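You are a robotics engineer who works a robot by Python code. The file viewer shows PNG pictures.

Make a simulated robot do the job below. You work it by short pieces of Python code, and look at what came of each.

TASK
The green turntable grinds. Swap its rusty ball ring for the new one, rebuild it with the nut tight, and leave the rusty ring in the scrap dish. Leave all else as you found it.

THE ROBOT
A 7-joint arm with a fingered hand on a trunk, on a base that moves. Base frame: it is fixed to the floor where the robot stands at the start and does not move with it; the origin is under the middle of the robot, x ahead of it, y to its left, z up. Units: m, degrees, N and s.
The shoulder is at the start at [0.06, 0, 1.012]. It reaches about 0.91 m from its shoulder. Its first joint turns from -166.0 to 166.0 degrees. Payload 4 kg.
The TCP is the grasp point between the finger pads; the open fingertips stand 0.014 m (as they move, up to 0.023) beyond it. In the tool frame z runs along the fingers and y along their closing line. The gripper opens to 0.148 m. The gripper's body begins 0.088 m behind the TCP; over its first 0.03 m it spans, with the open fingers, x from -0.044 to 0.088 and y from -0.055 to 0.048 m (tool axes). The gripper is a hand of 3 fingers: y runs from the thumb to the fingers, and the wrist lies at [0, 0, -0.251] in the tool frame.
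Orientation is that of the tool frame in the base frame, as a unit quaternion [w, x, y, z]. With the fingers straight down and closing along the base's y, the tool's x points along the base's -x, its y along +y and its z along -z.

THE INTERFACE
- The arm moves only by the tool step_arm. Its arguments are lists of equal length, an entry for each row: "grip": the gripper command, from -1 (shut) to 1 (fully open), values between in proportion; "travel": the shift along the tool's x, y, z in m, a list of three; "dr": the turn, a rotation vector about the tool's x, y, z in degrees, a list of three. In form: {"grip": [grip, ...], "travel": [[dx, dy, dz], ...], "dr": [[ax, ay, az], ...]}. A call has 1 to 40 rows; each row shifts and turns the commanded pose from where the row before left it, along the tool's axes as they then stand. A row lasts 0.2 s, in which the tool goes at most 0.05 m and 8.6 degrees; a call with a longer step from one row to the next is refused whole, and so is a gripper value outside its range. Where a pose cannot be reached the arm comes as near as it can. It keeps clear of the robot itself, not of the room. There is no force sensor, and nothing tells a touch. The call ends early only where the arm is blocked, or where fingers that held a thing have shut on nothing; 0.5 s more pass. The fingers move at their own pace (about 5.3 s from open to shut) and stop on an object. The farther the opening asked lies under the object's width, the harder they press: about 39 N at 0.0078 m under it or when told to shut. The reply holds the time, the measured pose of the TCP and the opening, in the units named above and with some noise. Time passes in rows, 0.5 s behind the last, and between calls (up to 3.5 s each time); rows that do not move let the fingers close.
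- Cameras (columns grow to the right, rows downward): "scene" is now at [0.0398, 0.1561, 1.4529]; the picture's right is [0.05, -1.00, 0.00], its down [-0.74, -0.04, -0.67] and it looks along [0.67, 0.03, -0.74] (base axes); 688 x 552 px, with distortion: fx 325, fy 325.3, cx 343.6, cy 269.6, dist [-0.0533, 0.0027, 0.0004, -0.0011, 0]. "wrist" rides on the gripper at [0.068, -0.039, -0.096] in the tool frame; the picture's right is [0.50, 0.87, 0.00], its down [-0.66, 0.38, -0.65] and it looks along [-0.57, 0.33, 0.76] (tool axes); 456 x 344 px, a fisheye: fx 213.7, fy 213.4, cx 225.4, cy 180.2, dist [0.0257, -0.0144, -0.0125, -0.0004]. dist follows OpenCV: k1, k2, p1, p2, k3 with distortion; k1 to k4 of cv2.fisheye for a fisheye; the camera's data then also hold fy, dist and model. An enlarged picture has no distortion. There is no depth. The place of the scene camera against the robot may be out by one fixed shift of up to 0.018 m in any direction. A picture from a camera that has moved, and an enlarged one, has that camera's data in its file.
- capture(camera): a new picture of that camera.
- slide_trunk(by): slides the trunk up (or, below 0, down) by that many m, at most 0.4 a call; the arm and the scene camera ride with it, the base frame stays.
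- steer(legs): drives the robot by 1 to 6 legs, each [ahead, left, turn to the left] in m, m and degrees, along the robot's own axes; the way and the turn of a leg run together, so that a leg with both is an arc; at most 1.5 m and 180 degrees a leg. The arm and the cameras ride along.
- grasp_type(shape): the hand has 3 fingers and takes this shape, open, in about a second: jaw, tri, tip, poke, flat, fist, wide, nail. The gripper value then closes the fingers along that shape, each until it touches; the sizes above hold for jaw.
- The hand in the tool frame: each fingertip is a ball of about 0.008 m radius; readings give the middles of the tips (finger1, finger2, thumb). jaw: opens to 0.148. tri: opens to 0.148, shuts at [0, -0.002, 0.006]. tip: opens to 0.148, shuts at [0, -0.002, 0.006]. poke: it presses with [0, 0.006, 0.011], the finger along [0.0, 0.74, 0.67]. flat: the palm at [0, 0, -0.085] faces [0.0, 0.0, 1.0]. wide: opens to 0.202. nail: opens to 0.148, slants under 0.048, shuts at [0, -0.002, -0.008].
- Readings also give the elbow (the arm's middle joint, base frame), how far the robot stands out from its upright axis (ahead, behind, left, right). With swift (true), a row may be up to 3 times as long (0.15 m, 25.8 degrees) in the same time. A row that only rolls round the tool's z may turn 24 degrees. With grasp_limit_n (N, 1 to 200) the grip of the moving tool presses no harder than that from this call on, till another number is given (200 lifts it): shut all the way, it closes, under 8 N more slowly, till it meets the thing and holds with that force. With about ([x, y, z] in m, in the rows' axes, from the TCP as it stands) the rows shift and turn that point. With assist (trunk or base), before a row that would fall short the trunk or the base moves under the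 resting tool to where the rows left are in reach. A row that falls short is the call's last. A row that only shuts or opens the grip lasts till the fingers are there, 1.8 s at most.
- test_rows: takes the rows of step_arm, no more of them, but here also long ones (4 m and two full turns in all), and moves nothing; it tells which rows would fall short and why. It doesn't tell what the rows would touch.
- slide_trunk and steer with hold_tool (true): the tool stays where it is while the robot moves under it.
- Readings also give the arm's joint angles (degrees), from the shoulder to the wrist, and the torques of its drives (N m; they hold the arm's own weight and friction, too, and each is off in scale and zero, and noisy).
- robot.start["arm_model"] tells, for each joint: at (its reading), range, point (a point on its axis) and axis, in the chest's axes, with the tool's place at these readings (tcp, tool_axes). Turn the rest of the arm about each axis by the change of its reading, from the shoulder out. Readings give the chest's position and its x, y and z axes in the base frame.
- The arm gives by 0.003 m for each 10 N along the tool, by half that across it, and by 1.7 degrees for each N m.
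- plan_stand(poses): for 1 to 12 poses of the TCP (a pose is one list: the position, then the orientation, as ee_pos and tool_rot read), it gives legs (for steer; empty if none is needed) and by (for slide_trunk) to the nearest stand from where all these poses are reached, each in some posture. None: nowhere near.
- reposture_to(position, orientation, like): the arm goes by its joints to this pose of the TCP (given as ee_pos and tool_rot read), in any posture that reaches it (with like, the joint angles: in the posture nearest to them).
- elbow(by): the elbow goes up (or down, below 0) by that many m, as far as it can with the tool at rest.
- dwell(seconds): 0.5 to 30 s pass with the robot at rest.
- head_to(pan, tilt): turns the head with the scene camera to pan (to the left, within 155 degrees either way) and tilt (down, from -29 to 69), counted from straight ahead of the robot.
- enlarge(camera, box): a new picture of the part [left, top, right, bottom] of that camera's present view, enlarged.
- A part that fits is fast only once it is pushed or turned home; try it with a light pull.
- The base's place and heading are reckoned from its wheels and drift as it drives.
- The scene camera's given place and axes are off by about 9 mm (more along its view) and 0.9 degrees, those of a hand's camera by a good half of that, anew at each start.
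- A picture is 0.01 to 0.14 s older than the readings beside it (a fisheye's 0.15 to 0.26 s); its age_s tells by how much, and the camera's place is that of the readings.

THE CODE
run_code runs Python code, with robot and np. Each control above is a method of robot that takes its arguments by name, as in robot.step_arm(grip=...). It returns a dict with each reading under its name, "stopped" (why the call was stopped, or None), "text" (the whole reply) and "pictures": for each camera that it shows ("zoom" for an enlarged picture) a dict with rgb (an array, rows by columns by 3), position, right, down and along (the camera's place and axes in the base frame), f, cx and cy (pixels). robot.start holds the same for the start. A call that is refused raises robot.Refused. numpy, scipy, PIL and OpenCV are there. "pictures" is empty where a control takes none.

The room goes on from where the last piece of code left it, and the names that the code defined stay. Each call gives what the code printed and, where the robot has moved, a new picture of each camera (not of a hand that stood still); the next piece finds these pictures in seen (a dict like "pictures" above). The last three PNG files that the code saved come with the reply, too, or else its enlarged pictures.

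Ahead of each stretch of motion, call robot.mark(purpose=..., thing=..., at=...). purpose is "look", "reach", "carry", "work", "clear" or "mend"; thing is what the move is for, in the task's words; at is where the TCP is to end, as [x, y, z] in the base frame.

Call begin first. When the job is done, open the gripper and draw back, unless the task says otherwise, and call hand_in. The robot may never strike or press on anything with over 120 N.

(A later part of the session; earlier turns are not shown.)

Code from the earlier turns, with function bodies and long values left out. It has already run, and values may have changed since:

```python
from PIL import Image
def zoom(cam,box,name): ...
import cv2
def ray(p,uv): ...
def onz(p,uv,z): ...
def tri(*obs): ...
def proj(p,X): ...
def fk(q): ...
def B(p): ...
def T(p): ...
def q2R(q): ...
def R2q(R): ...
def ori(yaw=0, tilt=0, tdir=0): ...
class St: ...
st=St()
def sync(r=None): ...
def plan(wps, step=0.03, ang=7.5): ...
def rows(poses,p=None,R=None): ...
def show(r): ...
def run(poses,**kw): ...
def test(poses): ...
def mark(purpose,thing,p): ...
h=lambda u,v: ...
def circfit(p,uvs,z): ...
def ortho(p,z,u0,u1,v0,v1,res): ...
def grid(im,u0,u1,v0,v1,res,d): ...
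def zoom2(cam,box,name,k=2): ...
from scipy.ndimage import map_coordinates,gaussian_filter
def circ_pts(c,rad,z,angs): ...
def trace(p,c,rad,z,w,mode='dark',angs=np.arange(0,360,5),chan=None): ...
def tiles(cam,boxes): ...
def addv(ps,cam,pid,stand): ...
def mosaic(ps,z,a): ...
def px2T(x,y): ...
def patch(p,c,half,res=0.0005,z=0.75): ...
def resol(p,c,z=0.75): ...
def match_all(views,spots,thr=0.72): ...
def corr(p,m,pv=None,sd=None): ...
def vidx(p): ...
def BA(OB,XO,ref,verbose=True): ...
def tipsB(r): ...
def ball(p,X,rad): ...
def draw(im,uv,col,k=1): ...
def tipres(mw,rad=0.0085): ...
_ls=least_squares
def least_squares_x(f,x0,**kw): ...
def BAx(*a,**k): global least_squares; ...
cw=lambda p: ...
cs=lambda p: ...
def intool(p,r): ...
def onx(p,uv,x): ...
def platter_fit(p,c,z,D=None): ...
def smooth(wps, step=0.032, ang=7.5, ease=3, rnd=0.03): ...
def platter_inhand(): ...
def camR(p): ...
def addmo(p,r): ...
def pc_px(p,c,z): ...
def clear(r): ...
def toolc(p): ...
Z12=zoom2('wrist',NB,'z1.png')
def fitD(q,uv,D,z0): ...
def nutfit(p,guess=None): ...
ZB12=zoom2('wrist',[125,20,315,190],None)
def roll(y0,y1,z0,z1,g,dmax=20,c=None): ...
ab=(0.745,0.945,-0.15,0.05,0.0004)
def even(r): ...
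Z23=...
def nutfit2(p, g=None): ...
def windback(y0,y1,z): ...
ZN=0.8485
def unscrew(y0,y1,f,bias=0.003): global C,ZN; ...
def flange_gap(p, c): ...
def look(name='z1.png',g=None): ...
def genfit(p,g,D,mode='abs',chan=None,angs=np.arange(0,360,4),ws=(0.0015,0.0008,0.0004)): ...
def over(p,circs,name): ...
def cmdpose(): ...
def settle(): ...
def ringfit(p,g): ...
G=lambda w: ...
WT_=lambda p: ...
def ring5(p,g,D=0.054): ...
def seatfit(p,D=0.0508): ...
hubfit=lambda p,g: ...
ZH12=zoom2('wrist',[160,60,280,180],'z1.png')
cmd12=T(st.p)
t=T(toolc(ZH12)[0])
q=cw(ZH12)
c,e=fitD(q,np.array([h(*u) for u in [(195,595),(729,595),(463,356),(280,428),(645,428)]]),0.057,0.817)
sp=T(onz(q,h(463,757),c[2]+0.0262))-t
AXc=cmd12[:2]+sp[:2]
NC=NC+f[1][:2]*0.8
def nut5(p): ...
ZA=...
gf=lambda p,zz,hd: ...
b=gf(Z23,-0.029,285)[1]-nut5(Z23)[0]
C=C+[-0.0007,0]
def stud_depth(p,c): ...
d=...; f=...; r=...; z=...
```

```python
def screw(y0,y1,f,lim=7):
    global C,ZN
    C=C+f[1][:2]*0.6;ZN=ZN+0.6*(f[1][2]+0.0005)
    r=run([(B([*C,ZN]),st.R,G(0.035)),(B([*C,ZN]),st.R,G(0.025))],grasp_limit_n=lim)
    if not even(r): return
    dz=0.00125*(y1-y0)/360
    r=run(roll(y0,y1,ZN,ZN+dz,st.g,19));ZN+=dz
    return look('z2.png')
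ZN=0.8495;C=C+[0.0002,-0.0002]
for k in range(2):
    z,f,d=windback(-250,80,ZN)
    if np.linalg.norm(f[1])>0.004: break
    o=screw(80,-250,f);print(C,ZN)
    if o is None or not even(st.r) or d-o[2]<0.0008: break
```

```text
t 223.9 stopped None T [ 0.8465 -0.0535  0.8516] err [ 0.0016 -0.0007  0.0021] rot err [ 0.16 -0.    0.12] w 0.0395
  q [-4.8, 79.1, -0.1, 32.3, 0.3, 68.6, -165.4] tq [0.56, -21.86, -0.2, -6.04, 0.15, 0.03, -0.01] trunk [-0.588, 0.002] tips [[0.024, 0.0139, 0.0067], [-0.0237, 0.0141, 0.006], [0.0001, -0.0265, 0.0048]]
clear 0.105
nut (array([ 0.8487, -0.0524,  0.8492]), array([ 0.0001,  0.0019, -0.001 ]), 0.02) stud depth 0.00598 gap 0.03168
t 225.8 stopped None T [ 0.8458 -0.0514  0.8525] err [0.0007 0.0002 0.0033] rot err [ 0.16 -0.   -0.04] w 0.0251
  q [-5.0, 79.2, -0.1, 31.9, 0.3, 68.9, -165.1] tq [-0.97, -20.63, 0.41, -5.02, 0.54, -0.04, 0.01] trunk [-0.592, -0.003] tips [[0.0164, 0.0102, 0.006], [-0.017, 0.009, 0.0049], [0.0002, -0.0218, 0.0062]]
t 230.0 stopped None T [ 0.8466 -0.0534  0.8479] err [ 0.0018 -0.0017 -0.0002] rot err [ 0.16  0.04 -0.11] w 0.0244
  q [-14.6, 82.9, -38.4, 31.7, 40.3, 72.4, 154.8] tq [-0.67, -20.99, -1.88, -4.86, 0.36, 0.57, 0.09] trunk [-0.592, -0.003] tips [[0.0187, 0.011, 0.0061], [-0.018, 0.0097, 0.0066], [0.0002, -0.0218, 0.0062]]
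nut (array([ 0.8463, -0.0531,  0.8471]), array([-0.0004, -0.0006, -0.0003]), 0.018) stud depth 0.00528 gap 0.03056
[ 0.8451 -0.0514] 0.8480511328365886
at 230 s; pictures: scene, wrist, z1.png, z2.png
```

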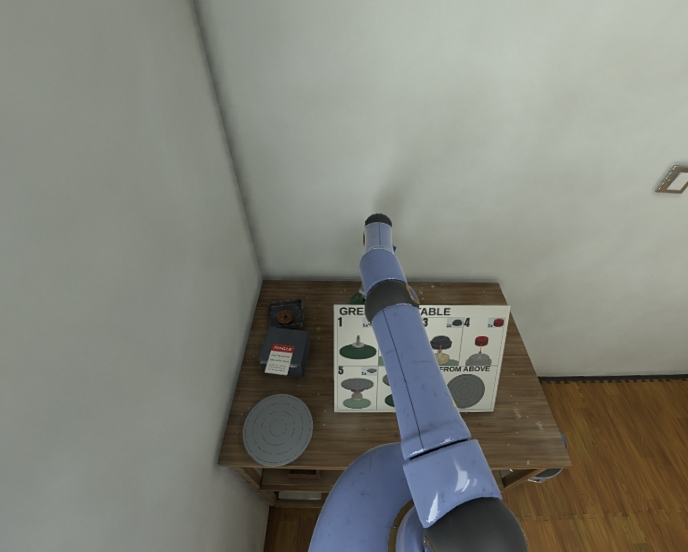

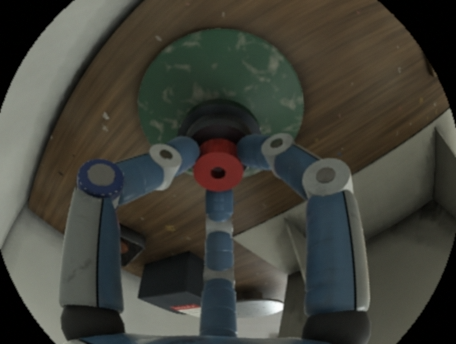

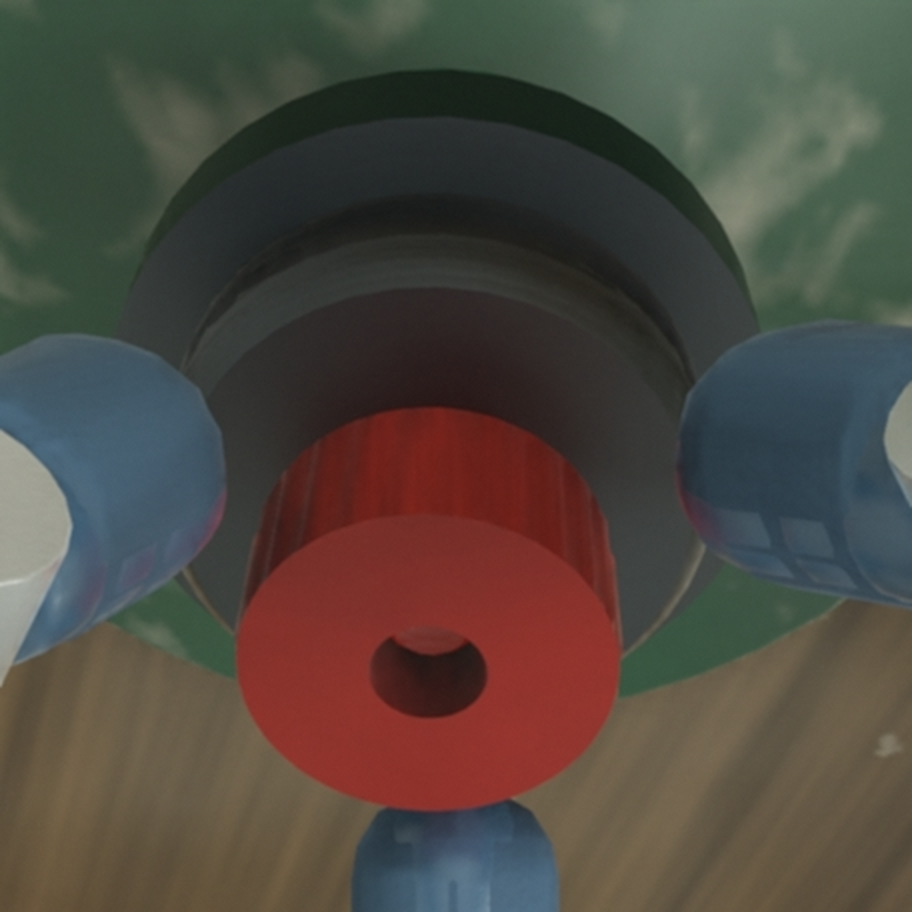

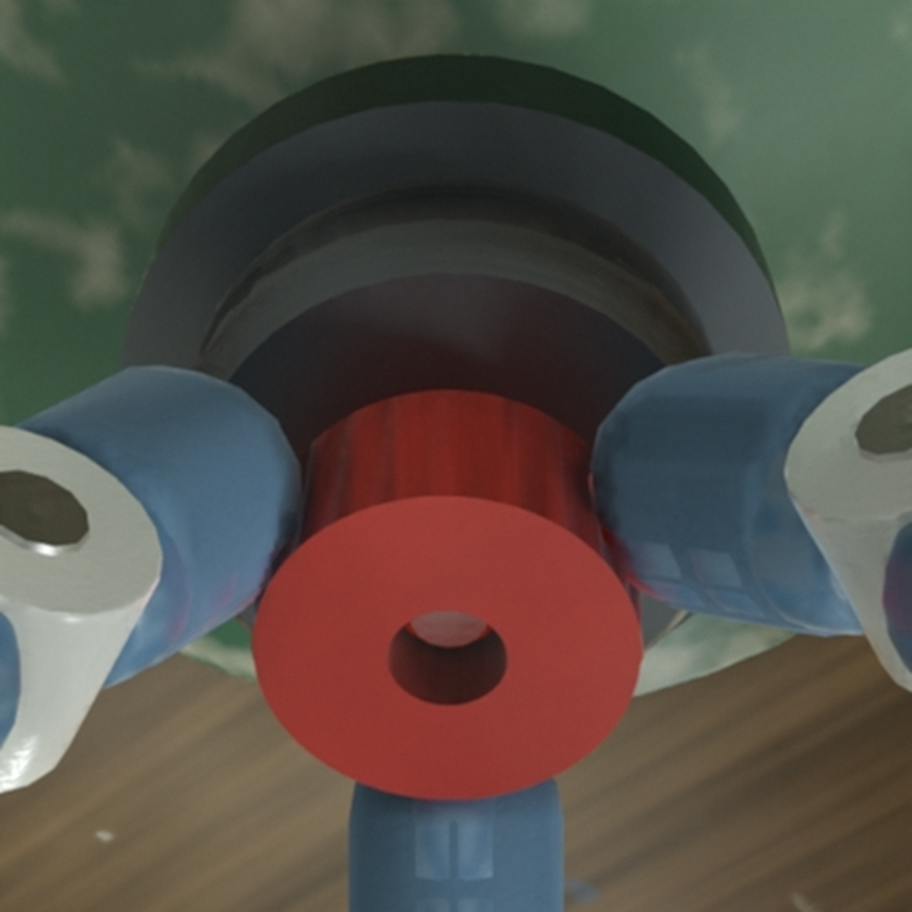

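```python
def screw(y0,y1,f,lim=7,w=0.021):
    global C,ZN
    C=C+f[1][:2]*0.4;ZN=ZN+0.6*(f[1][2]+0.0005)
    r=run([(B([*C,ZN]),st.R,G(0.035)),(B([*C,ZN]),st.R,G(w))],grasp_limit_n=lim)
    if not even(r): return
    dz=0.00125*(y1-y0)/360
    r=run(roll(y0,y1,ZN,ZN+dz,st.g,19));ZN+=dz
    return look('z2.png')
C=np.array([0.8452,-0.0521]);ZN=0.8475
for k in range(2):
    z,f,d=windback(-250,80,ZN)
    if np.linalg.norm(f[1])>0.004: break
    o=screw(80,-250,f);print(C,ZN)
    if o is None or not even(st.r) or d-o[2]<0.0008: break
```

```text
t 234.3 stopped None T [ 0.8457 -0.0518  0.8472] err [ 0.0005  0.0004 -0.0003] rot err [ 0.08 -0.24 -0.04] w 0.0395
  q [-4.6, 79.0, 1.7, 33.0, -1.9, 67.8, -164.5] tq [-0.1, -22.26, 0.02, -6.48, 0.06, 0.08, -0.04] trunk [-0.592, -0.003] tips [[0.0245, 0.0139, 0.0057], [-0.0237, 0.0132, 0.0065], [0.0004, -0.0279, 0.0056]]
clear 0.104
nut (array([ 0.8471, -0.0515,  0.8473]), array([0.0009, 0.001 , 0.0005]), 0.032) stud depth 0.0053 gap 0.03104
t 235.8 stopped None T [ 0.8477 -0.0524  0.8486] err [ 0.0022 -0.0003  0.0005] rot err [-0.   -0.16 -0.21] w 0.0263
  q [-4.6, 79.4, 1.7, 32.0, -1.8, 68.4, -164.3] tq [0.48, -22.63, -0.16, -6.37, 0.08, 0.07, 0.0] trunk [-0.592, -0.003] tips [[0.0188, 0.0099, 0.0045], [-0.0173, 0.0089, 0.0058], [0.0005, -0.0205, 0.0048]]
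t 239.8 stopped None T [ 0.8474 -0.0537  0.8461] err [ 0.0021 -0.0017 -0.0009] rot err [ 0.02  0.26 -0.11] w 0.0262
  q [-13.6, 83.3, -36.0, 30.0, 37.9, 72.7, 155.6] tq [-0.26, -21.76, -2.2, -4.94, 0.39, -0.02, 0.01] trunk [-0.592, -0.003] tips [[0.0174, 0.0104, 0.0048], [-0.016, 0.0093, 0.005], [0.0005, -0.0205, 0.0048]]
nut (array([ 0.8477, -0.0519,  0.8474]), array([-0.0011,  0.0001,  0.0004]), 0.014) stud depth 0.00412 gap 0.0295
[ 0.8456 -0.0517] 0.8469599006385904
t 244.5 stopped None T [ 0.8457 -0.0524  0.8465] err [ 0.0002 -0.0006 -0.0005] rot err [0.01 0.32 0.12] w 0.0394
  q [-4.3, 80.8, 2.6, 29.5, -2.7, 69.9, -164.5] tq [0.19, -22.66, -0.41, -5.91, 0.26, -0.07, 0.02] trunk [-0.592, -0.003] tips [[0.0244, 0.0141, 0.0066], [-0.023, 0.013, 0.0064], [-0.0002, -0.0272, 0.0055]]
clear 0.099
nut (array([ 0.848 , -0.0518,  0.8454]), array([-0.0004, -0.0001,  0.0005]), 0.02) stud depth 0.00412 gap 0.0298
t 246.0 stopped None T [ 0.8461 -0.0517  0.8483] err [0.0006 0.0001 0.0007] rot err [ 0.17  0.32 -0.21] w 0.0276
  q [-4.4, 80.5, 2.5, 30.0, -2.6, 69.7, -164.1] tq [0.24, -22.35, -0.11, -6.19, 0.16, 0.23, -0.02] trunk [-0.592, -0.003] tips [[0.0177, 0.0101, 0.0052], [-0.0156, 0.0088, 0.0042], [-0.0006, -0.0208, 0.0057]]
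t 250.1 stopped None T [ 0.8462 -0.0516  0.8462] err [ 0.0007  0.0002 -0.0002] rot err [ 0.    0.   -0.11] w 0.0266
  q [-14.8, 83.7, -40.3, 31.1, 42.3, 72.7, 154.4] tq [-0.85, -21.94, -2.13, -5.04, 0.65, -0.16, -0.01] trunk [-0.592, -0.003] tips [[0.0172, 0.0099, 0.0049], [-0.0156, 0.0088, 0.0042], [-0.0003, -0.0199, 0.005]]
nut (array([ 0.8476, -0.0523,  0.8457]), array([-0.0011,  0.0001,  0.0001]), 0.019) stud depth 0.00296 gap 0.02856
[ 0.8454 -0.0517] 0.8464299460452797
at 250 s; pictures: scene, wrist, z1.png, z2.png
```

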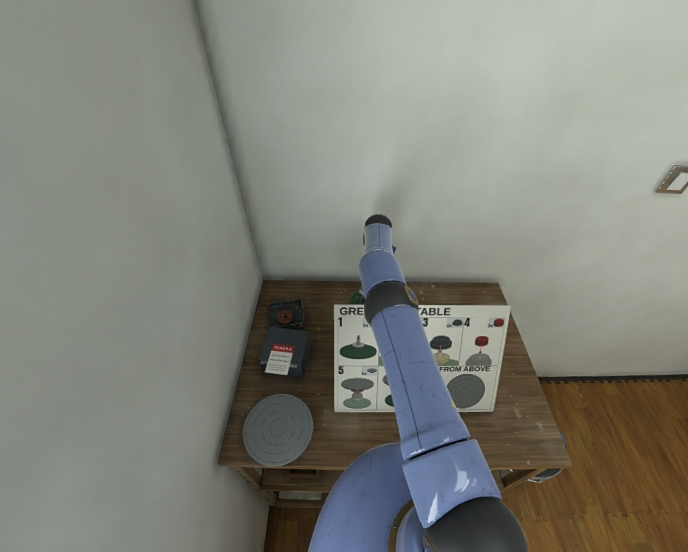

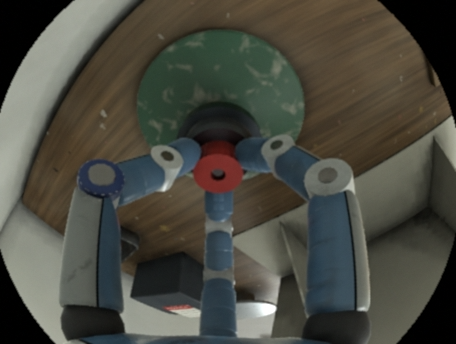

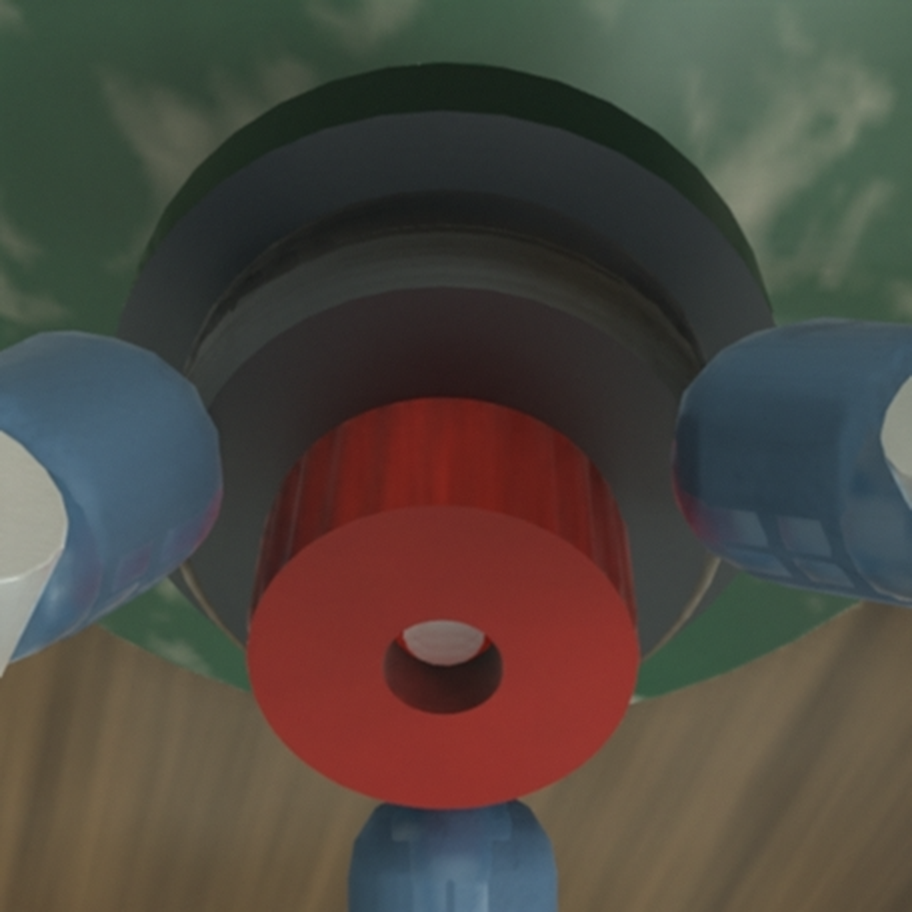

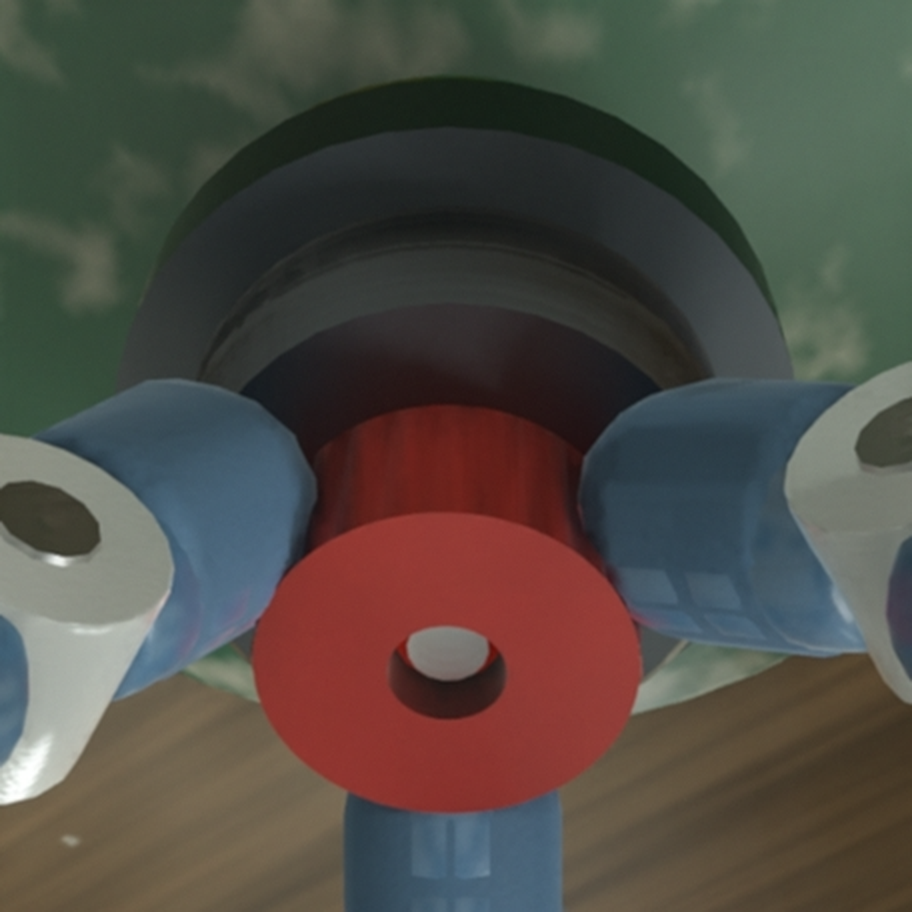

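```python
z,f,d=windback(-250,82,ZN+0.0005);ZN+=0.0005
ZB30=zoom2('wrist',[125,15,315,185],None)
o=screw(82,-140,f,lim=8)
ZB31=zoom2('wrist',[125,15,315,185],None);yaw=-140
def nutstrip(p,c):
    q=cw(p);hd=np.degrees(np.arctan2(*(T(q['position'])-c)[[1,0]]));an=hd+np.arange(-32,32,0.25);g=gaussian_filter(p['rgb'][...,0].astype(float),0.6)
    s=np.mean([map_coordinates(g,proj(q,circ_pts(c[:2],0.014,c[2]-dz,an)).T[::-1],order=3) for dz in np.arange(0.003,0.012,0.0003)],0)
    return s-gaussian_filter(s,24)
def slip(a,b):
    sa,sb=nutstrip(a[0],a[1][0]),nutstrip(b[0],b[1][0]);n=len(sa)
    cc=[np.corrcoef(sa[max(0,-k):n-max(0,k)],sb[max(0,k):n-max(0,-k)])[0,1] for k in range(-100,101)]
    return (int(np.argmax(cc))-100)*0.25,round(max(cc),2)
def basestrip(p):
    q=cw(p);t=T(toolc(p)[0]);an=np.arange(0,360,0.5);rows_=[]
    hd=np.degrees(np.arctan2(*(T(q['position'])-t)[[1,0]]));m=abs((an-hd+180)%360-180)<85
    for rr in np.arange(0.042,0.068,0.001):
        uv=proj(q,circ_pts(t[:2],rr,0.772+(0.07-rr)*0.25,an));rows_.append(np.log(map_coordinates(p['rgb'][...,0].astype(float),uv.T[::-1],order=1)+5)-np.log(map_coordinates(p['rgb'][...,1].astype(float),uv.T[::-1],order=1)+5))
    return np.array(rows_),m
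def baserot(a,b):
    (A,ma),(Bq,mb)=basestrip(a),basestrip(b);cc=[]
    for k in range(-80,81):
        m=np.roll(ma,k)&mb;cc.append(np.corrcoef(np.roll(A,k,1)[:,m].ravel(),Bq[:,m].ravel())[0,1] if m.sum()>60 else -1)
    return (int(np.argmax(cc))-80)*0.5,round(max(cc),2)
print('base turn since start',baserot(ZB12,ZB31))
for k in range(3):
    if not even(st.r): break
    r=run(roll(yaw,yaw-16,ZN,ZN,st.g,6));yaw-=16
    o2=look('z2.png');print('yaw',yaw,'slip',slip(o,o2),'base',baserot(ZB31,zoom2('wrist',[125,15,315,185],None)));o=o2
    if abs(r['joint torques'][6])>0.13: break
```

```text
t 255.1 stopped None T [ 0.8461 -0.0515  0.8465] err [ 0.0006  0.0003 -0.0004] rot err [0.24 0.24 0.39] w 0.0385
  q [-4.7, 80.3, 1.2, 30.5, -1.2, 69.4, -167.1] tq [0.35, -22.66, -0.52, -5.61, 0.2, -0.02, 0.0] trunk [-0.592, -0.003] tips [[0.0251, 0.0138, 0.0063], [-0.0237, 0.0138, 0.006], [0.0003, -0.0263, 0.0061]]
clear 0.1
nut (array([ 0.8485, -0.0525,  0.8442]), array([-0.0002,  0.0004, -0.0004]), 0.032) stud depth 0.00294 gap 0.0284
t 256.4 stopped None T [ 0.8462 -0.0516  0.8459] err [ 0.0008  0.     -0.0011] rot err [0.24 0.24 0.39] w 0.0276
  q [-4.7, 80.4, 1.2, 30.5, -1.1, 69.3, -167.0] tq [0.26, -22.62, -0.19, -6.43, 0.16, 0.23, 0.01] trunk [-0.592, -0.003] tips [[0.0172, 0.0098, 0.0056], [-0.0159, 0.0089, 0.0052], [0.0002, -0.0205, 0.0054]]
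t 259.2 stopped None T [ 0.847  -0.0531  0.8446] err [ 0.0018 -0.0013 -0.0016] rot err [-0.07 -0.41 -0.2 ] w 0.0263
  q [-12.4, 81.7, -28.5, 31.8, 30.0, 70.2, 47.2] tq [-1.5, -21.55, -1.13, -4.6, 0.71, 0.62, 0.05] trunk [-0.592, -0.003] tips [[0.0168, 0.0089, 0.0048], [-0.0159, 0.0098, 0.0051], [-0.0001, -0.0188, 0.0043]]
nut (array([ 0.8482, -0.0538,  0.8454]), array([ 0.0003, -0.0016,  0.0003]), 0.013) stud depth 0.0022 gap 0.0263
base turn since start (-7.5, np.float64(0.74))
t 260.2 stopped None T [ 0.8465 -0.0533  0.8449] err [ 0.0014 -0.0016 -0.0013] rot err [0.   0.   0.06] w 0.0256
  q [-12.6, 82.0, -30.0, 31.3, 31.4, 70.8, 62.6] tq [-1.34, -22.45, -1.39, -5.27, 0.75, -0.11, 0.14] trunk [-0.592, -0.003] tips [[0.0182, 0.0098, 0.005], [-0.0151, 0.0105, 0.0048], [-0.0001, -0.0188, 0.0043]]
nut (array([ 0.8479, -0.0532,  0.8444]), array([ 0.0003, -0.0012, -0.0002]), 0.018) stud depth 0.00218 gap 0.02598
yaw -156 slip (-9.0, np.float64(0.63)) base (3.5, np.float64(0.93))
at 260 s; pictures: scene, wrist, z1.png, z2.png
```

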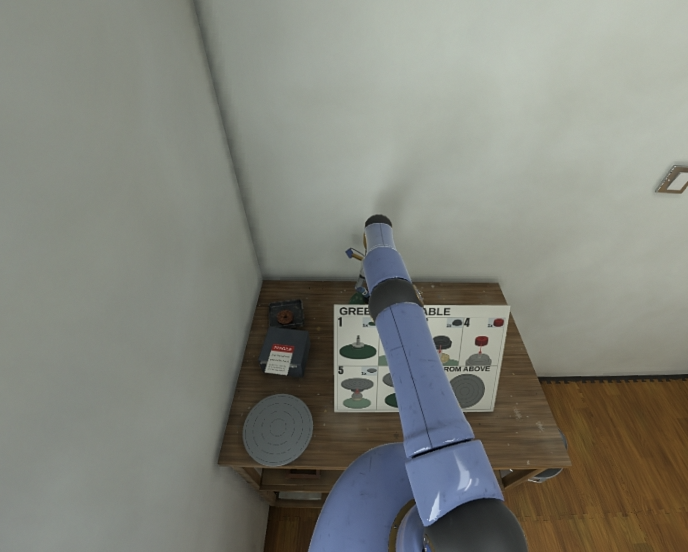

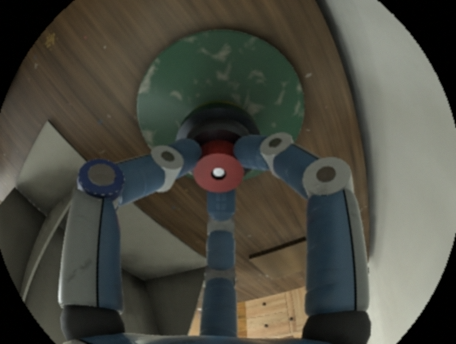

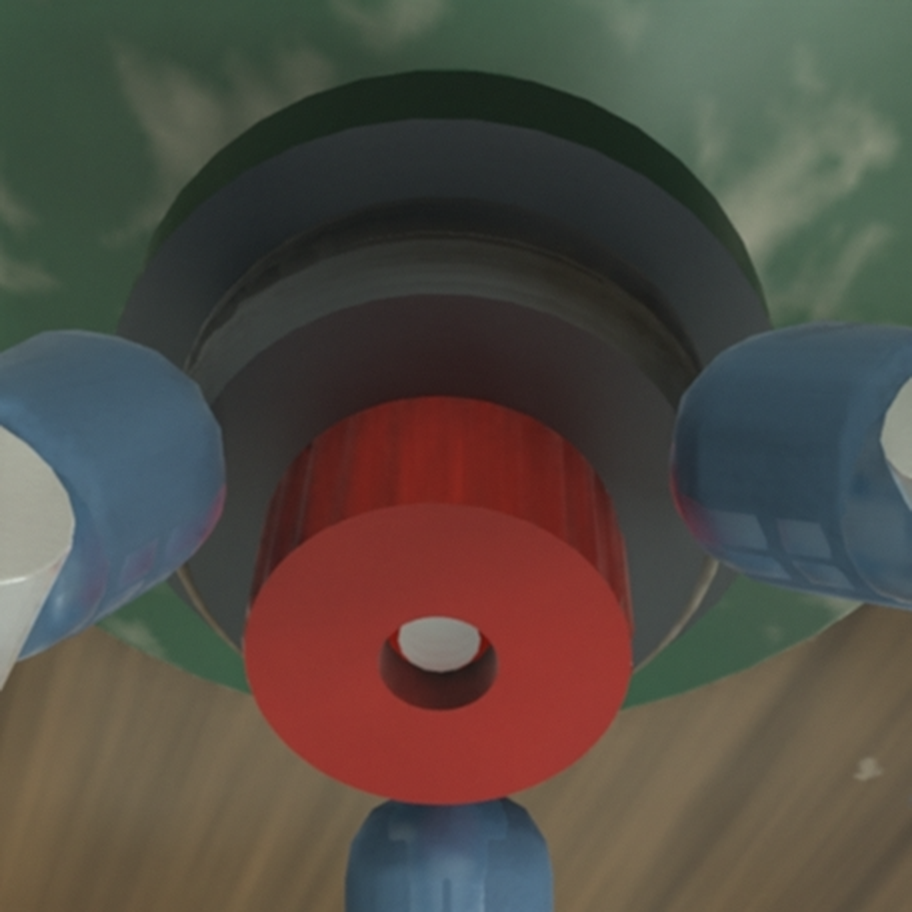

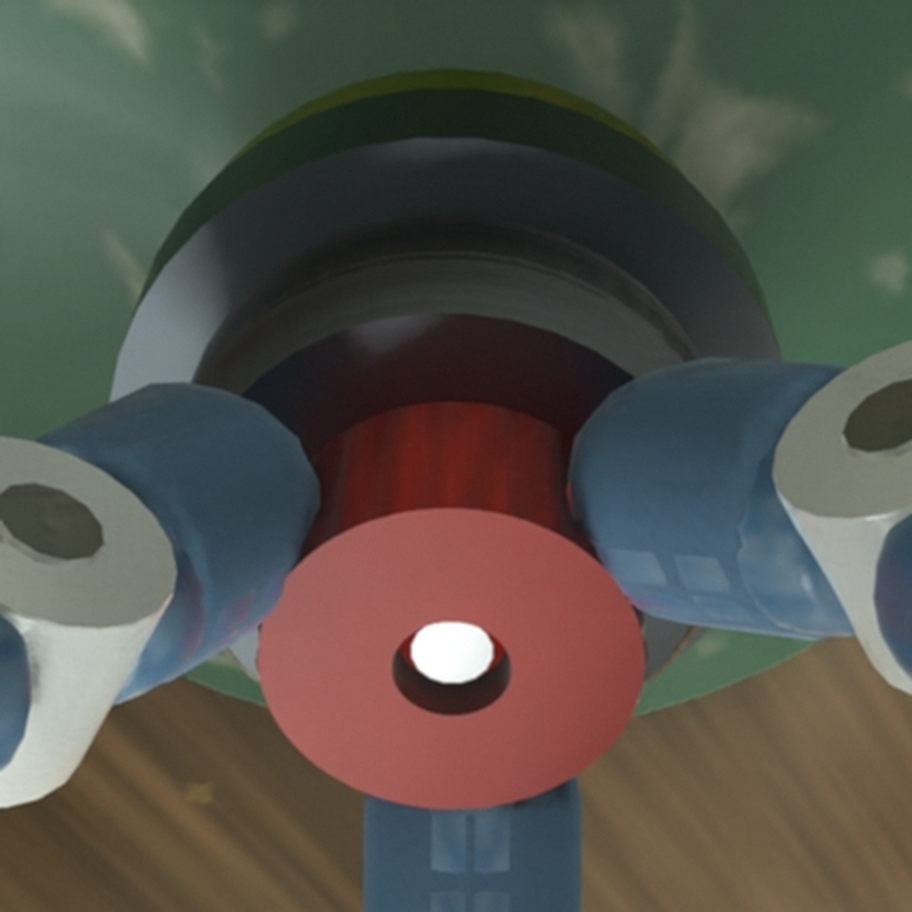

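```python
def tstep(dy,lim,w):
    global yaw,o
    r=run([(B([*C,ZN]),ori(yaw),G(w))]*(1 if G(w)!=st.g else 0)+roll(yaw,yaw-dy,ZN,ZN,G(w),4)+[(B([*C,ZN]),ori(yaw-dy),G(w))],grasp_limit_n=lim);yaw-=dy
    o2=look('z2.png');zb=zoom2('wrist',[125,15,315,185],None);print('yaw',yaw,'slip',slip(o,o2),'base',baserot(ZB12,zb));HIST.append((yaw,o2,zb));o=o2;return r
HIST=[(yaw,o,zoom2('wrist',[125,15,315,185],None))];print(baserot(ZB12,HIST[0][2]))
C=C+[0,-0.0008]
r=tstep(12,13,0.018)
if even(r) and abs(r['joint torques'][6])<0.35: r=tstep(12,13,0.018)
def unwrap(p,c):
    q=cw(p);an=np.arange(90,-70,-0.2);hd=np.degrees(np.arctan2(*(T(q['position'])-c)[[1,0]]))
    im=np.array([map_coordinates(p['rgb'][...,0].astype(float),proj(q,circ_pts(c[:2],0.014,c[2]-dz,an)).T[::-1],order=3) for dz in np.arange(0.001,0.013,0.00012)])
    m=abs((an-hd+180)%360-180)<42;im=(im-im[:,m].mean())*5+128;im[:,~m]=0;return np.clip(im,0,255).astype(np.uint8)
Image.fromarray(np.vstack([unwrap(x[1][0],x[1][1][0]) for x in HIST])).save('z1.png')
```

```text
(-3.5, np.float64(0.67))
t 261.7 stopped None T [ 0.8465 -0.0532  0.8448] err [ 0.0013 -0.0007 -0.0014] rot err [ 0.13 -0.09  0.75] w 0.0255
  q [-12.7, 82.2, -30.8, 31.3, 32.6, 70.9, 73.6] tq [0.19, -21.22, -1.71, -5.47, 0.48, 0.02, 0.22] trunk [-0.592, -0.003] tips [[0.0182, 0.008, 0.0049], [-0.0154, 0.01, 0.0056], [-0.0001, -0.0188, 0.0043]]
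nut (array([ 0.8471, -0.0552,  0.8442]), array([ 0.    , -0.0012, -0.    ]), 0.019) stud depth 0.00208 gap 0.02752
yaw -168 slip (2.25, np.float64(0.83)) base (0.5, np.float64(0.74))
t 262.7 stopped None T [ 0.8467 -0.053   0.8447] err [ 0.0014 -0.0005 -0.0015] rot err [-0.01  0.11  0.5 ] w 0.0265
  q [-12.8, 82.6, -31.9, 30.5, 33.6, 71.5, 86.0] tq [0.14, -21.46, -2.44, -5.05, 0.2, 0.06, 0.18] trunk [-0.592, -0.003] tips [[0.0168, 0.0088, 0.0043], [-0.0155, 0.0082, 0.0051], [-0.0001, -0.0188, 0.0043]]
nut (array([ 0.8474, -0.0532,  0.8445]), array([-0.0004, -0.001 , -0.0002]), 0.02) stud depth 0.00208 gap 0.02774
yaw -180 slip (7.0, np.float64(0.82)) base (-2.0, np.float64(0.74))
at 263 s; pictures: scene, wrist, z2.png, z1.png
```

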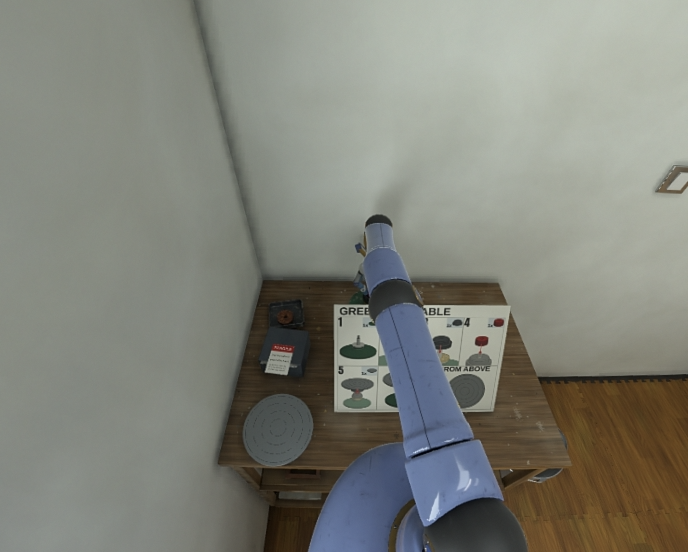

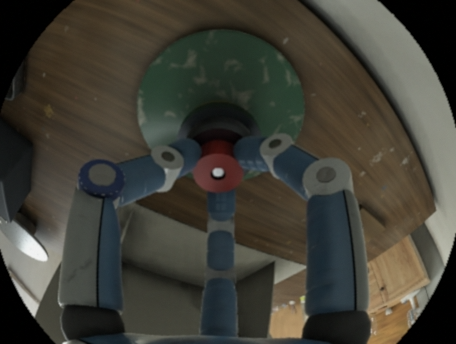

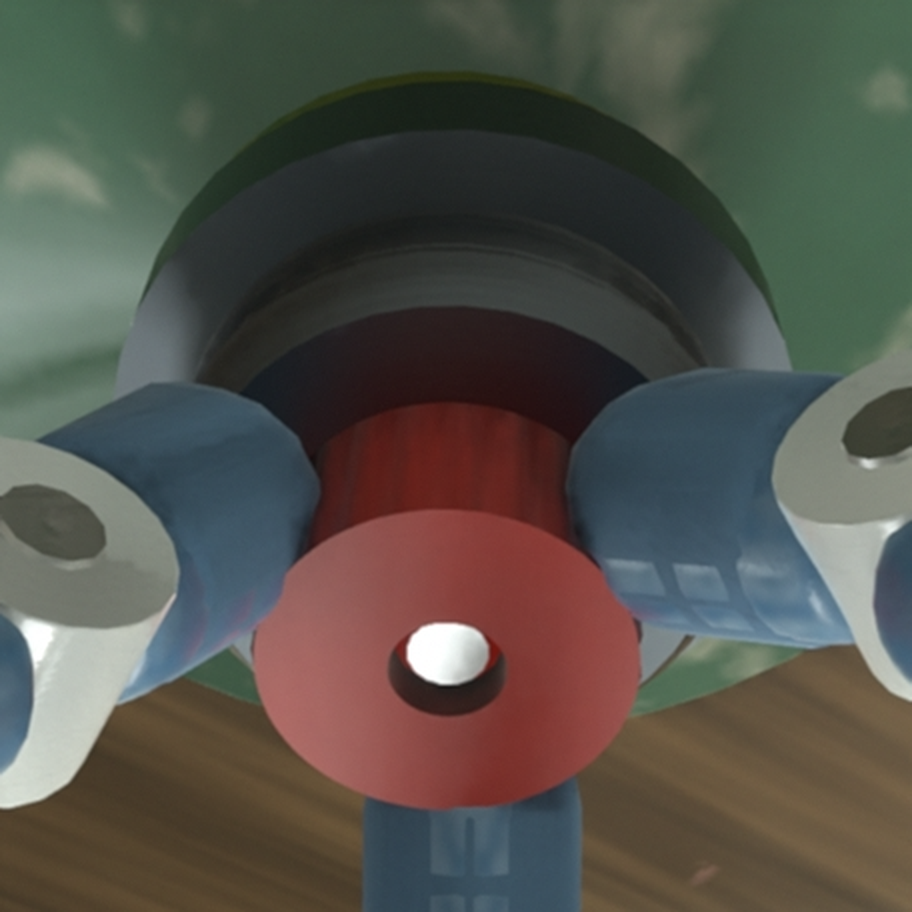

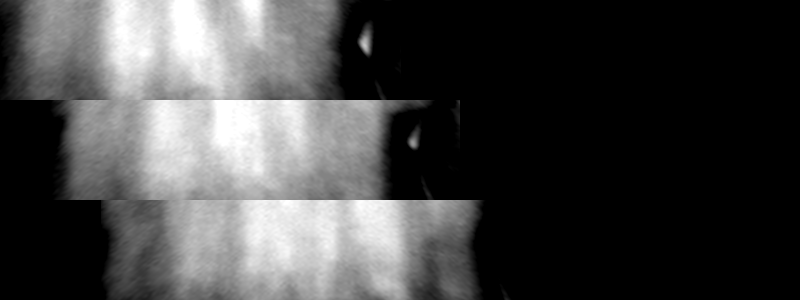

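```python
r=tstep(14,24,0.0)
print(even(r))
Image.fromarray(np.vstack([unwrap(x[1][0],x[1][1][0]) for x in HIST])).save('z1.png')
Image.fromarray(np.hstack([grid(ortho(cw(z),0.772,*ab),*ab,0.05) for z in (HIST[1][2],HIST[-1][2])])).save('z3.png')
print([baserot(HIST[1][2],x[2]) for x in HIST[2:]])
```

```text
t 264.2 stopped None T [ 0.8457 -0.0525  0.8439] err [ 0.0004 -0.0001 -0.0023] rot err [0.01 0.11 0.51] w 0.0266
  q [-13.0, 83.1, -33.2, 29.9, 34.8, 72.1, 99.9] tq [0.37, -23.41, -2.44, -5.64, 0.35, -0.16, 0.31] trunk [-0.592, -0.003] tips [[0.0169, 0.0082, 0.005], [-0.015, 0.01, 0.0054], [-0.0002, -0.0184, 0.0033]]
nut (array([ 0.8467, -0.0551,  0.8456]), array([-0.0008, -0.0016,  0.0004]), 0.023) stud depth 0.0021 gap 0.0257
yaw -194 slip (-3.5, np.float64(0.76)) base (-1.0, np.float64(0.73))
True
[(-2.5, np.float64(0.98)), (-1.0, np.float64(0.91))]
at 264 s; pictures: scene, wrist, z2.png, z1.png, z3.png
```

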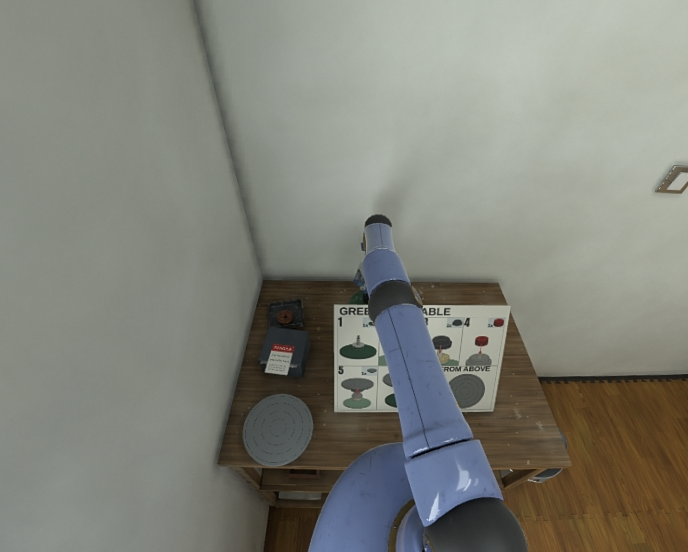

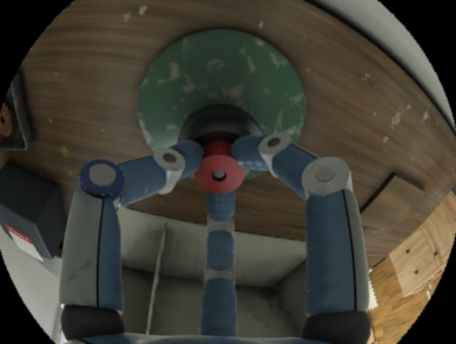

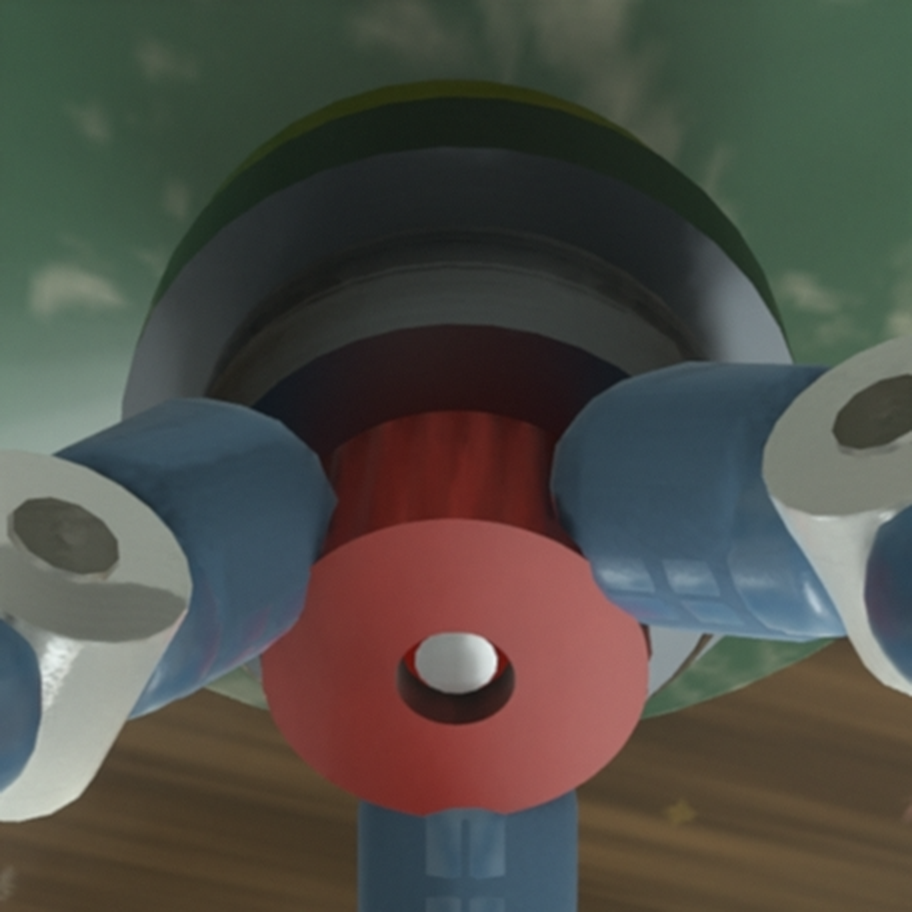

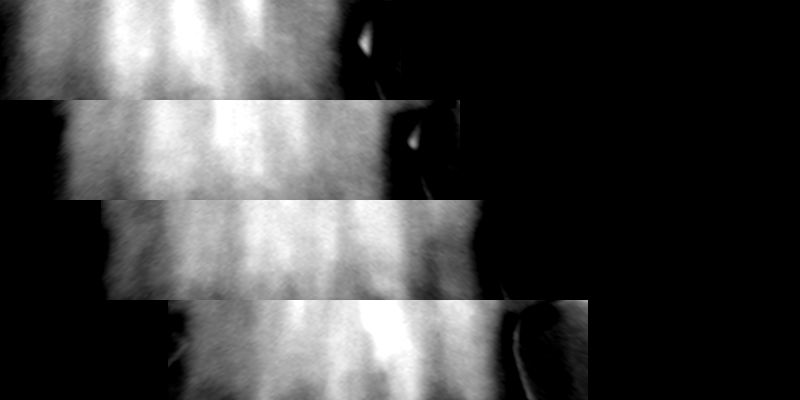

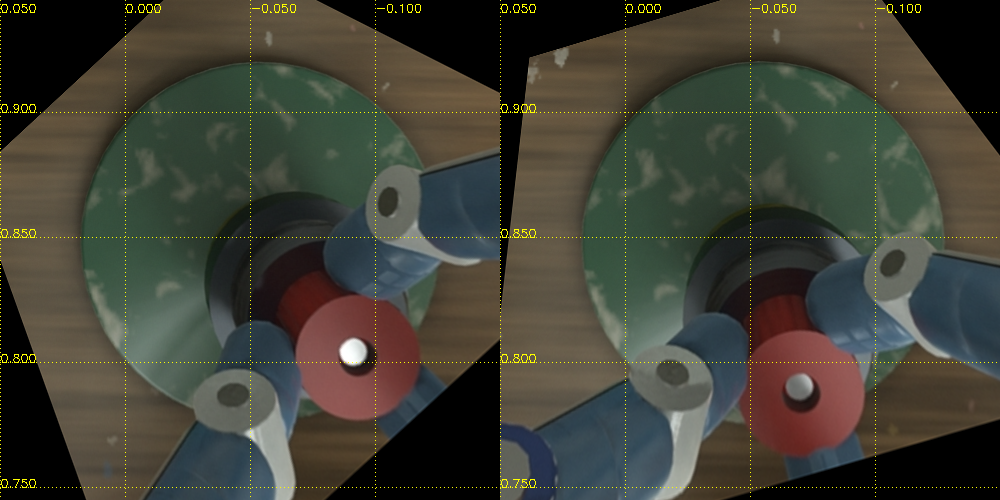

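```python
KB=[182,125,258,201]
K1=zoom2('wrist',KB,None);c1=o[1][0]
r=tstep(9,28,0.0)
K2=zoom2('wrist',KB,None);c2=o[1][0]
def enh(p):
    a=p['rgb'][60:200,100:350,0].astype(float);a=(a-gaussian_filter(a,25))*7+128;return cv2.resize(np.clip(a,0,255).astype(np.uint8),None,fx=3,fy=3,interpolation=cv2.INTER_CUBIC)
Image.fromarray(np.vstack([enh(K1),enh(K2)])).save('z3.png')
Image.fromarray(np.vstack([unwrap(K1,c1),unwrap(K2,c2)])).save('z1.png')
print([baserot(HIST[1][2],x[2]) for x in HIST[2:]],even(r))
```

```text
t 265.4 stopped None T [ 0.8456 -0.0523  0.8439] err [ 0.0002  0.0001 -0.0023] rot err [-0.1   0.13  0.89] w 0.0265
  q [-13.4, 82.8, -33.8, 30.9, 35.5, 71.7, 108.0] tq [1.09, -22.26, -2.8, -4.8, 0.09, 0.58, 0.45] trunk [-0.592, -0.003] tips [[0.0176, 0.0074, 0.0038], [-0.0143, 0.0106, 0.0035], [-0.0002, -0.0184, 0.0033]]
nut (array([ 0.8458, -0.0534,  0.845 ]), array([-0.0009, -0.0015,  0.0004]), 0.025) stud depth 0.00206 gap 0.02588
yaw -203 slip (5.75, np.float64(0.9)) base (-0.5, np.float64(0.72))
[(-2.5, np.float64(0.98)), (-1.0, np.float64(0.91)), (-1.0, np.float64(0.91))] True
at 265 s; pictures: scene, wrist, z2.png, z3.png, z1.png
```

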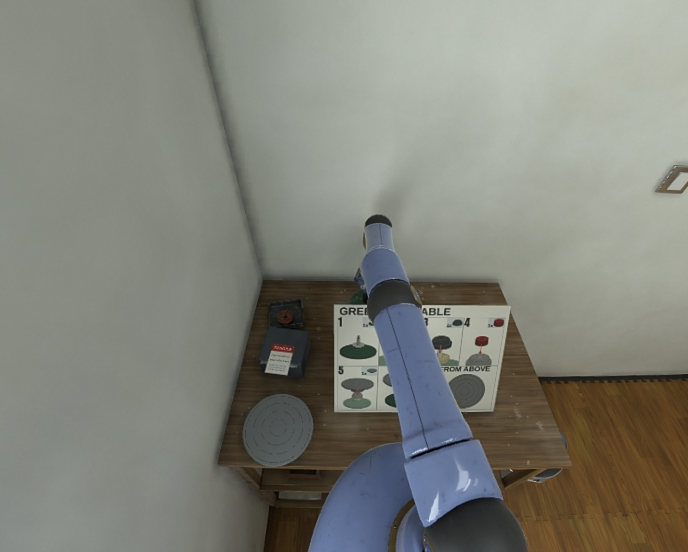

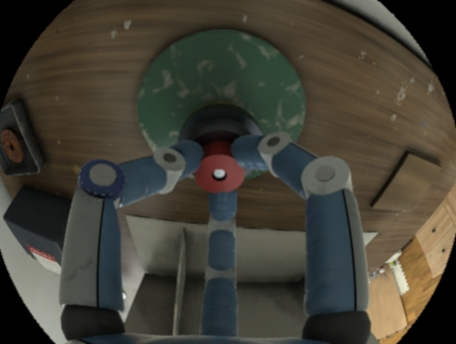

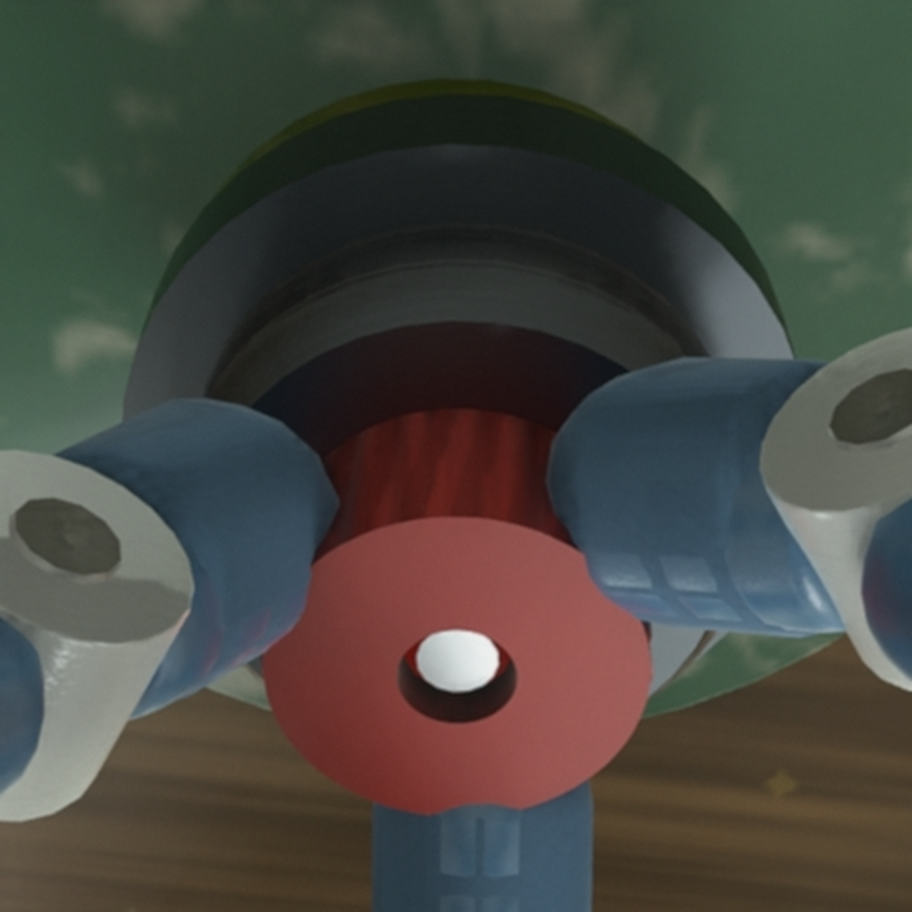

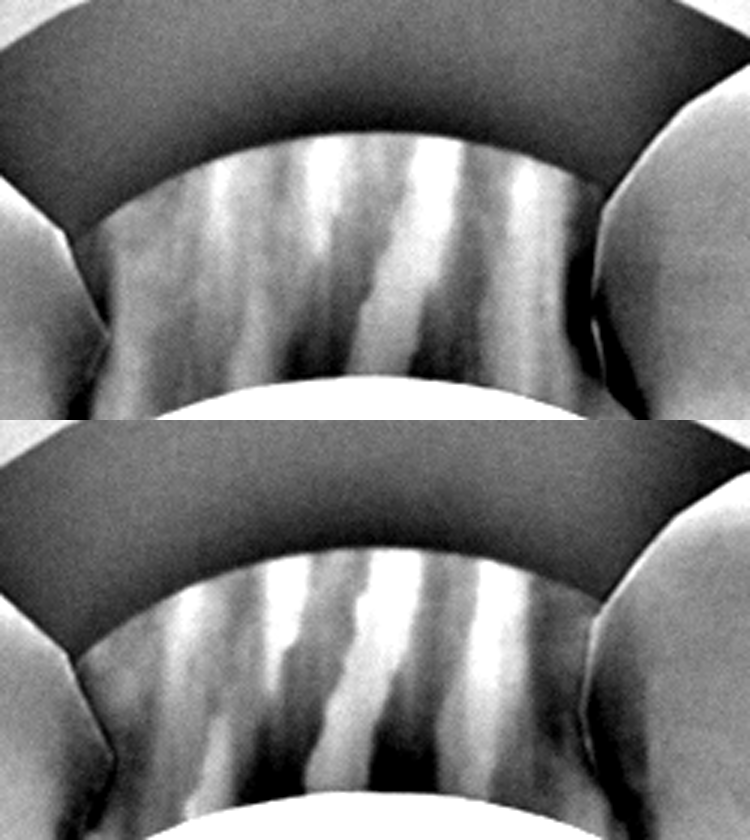

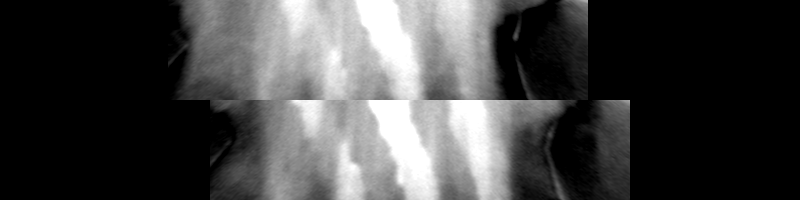

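```python
mark('clear','nut',B([*C,0.88]))
r=run([(B([*C,ZN]),st.R,G(0.045))]+smooth([(B([*C,0.878]),ori(-195),G(0.06))],step=0.014,ease=2))
ZT=zoom2('wrist',[165,70,275,180],'z1.png');f=nutfit(ZT);print(f,stud_depth(ZT,f[0]));AXc=C+f[1][:2];print(AXc)
PC=np.array([0.4455,0.200]);mark('reach','platter',B([*PC,0.788]))
P=smooth([(B([0.835,-0.02,0.905]),ori(-185),1.0),(B([0.80,0.08,0.93]),ori(-165)),(B([0.72,0.19,0.93]),ori(-140)),(B([0.48,0.2,0.91]),ori(-95)),(B([*PC,0.85]),ori(-90))],step=0.032,rnd=0.03)
test(P+[(B([*PC,0.786]),ori(-90),1)]);r=run(P)
r=robot.grasp_type(shape='wide');st.r=r;st.g=1.0;G=lambda w: float(2*w/0.202-1);show(r)
ZP=zoom2('wrist',[100,10,330,230],'z2.png');pf=platter_fit(ZP,PC,0.802,0.1195);t=T(toolc(ZP)[0]);print(pf,t)
```

```text
t 267.8 stopped None T [ 0.8472 -0.0526  0.8762] err [ 0.0019  0.     -0.0018] rot err [ 0.   0.  -0.1] w 0.0604
  q [-13.8, 78.9, -33.2, 33.3, 34.1, 73.2, 100.5] tq [0.51, -21.35, -2.64, -5.19, 0.13, 0.09, 0.05] trunk [-0.592, -0.003] tips [[0.0333, 0.0186, 0.0057], [-0.0323, 0.0197, 0.0066], [0.0, -0.0375, 0.0056]]
(array([ 0.8474, -0.0534,  0.8468]), array([-0.0006, -0.0007, -0.0294]), 0.023) 0.00208
[ 0.8447 -0.053 ]
every row is in reach
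fingertips at the last pose, as now bent (base frame): [[0.428, 0.295, 0.778], [0.437, 0.23, 0.778], [0.376, 0.254, 0.778]]
t 272.7 stopped None T [0.4448 0.1977 0.848 ] err [-0.0004 -0.0024 -0.002 ] rot err [ 0.01 -0.16  0.09] w 0.1473
  q [-60.4, 41.3, -10.9, 118.5, 19.3, 21.9, 34.0] tq [0.68, -14.8, -0.81, -2.73, 0.21, -0.04, -0.07] trunk [-0.592, -0.003] tips [[0.0716, 0.0414, 0.0059], [-0.071, 0.0408, 0.0054], [-0.0002, -0.0822, 0.0062]]
t 273.6 stopped None T [0.445  0.1978 0.8482] err [-0.0002 -0.0023 -0.0018] rot err [ 0.17 -0.15  0.01] w 0.2008
  q [-60.3, 41.2, -10.9, 118.5, 19.3, 21.9, 34.0] tq [0.21, -14.36, -1.21, -3.0, 0.17, 0.07, 0.0] trunk [-0.592, -0.003] tips [[0.0953, 0.0548, -0.0126], [-0.0937, 0.0544, -0.0111], [-0.0001, -0.1092, -0.0129]]
(np.float64(0.8021162790697675), (array([0.4476, 0.1966]), np.float64(0.1195), 5e-05)) [0.4459 0.1991 0.8487]
at 274 s; pictures: scene, wrist, z1.png, z2.png
```

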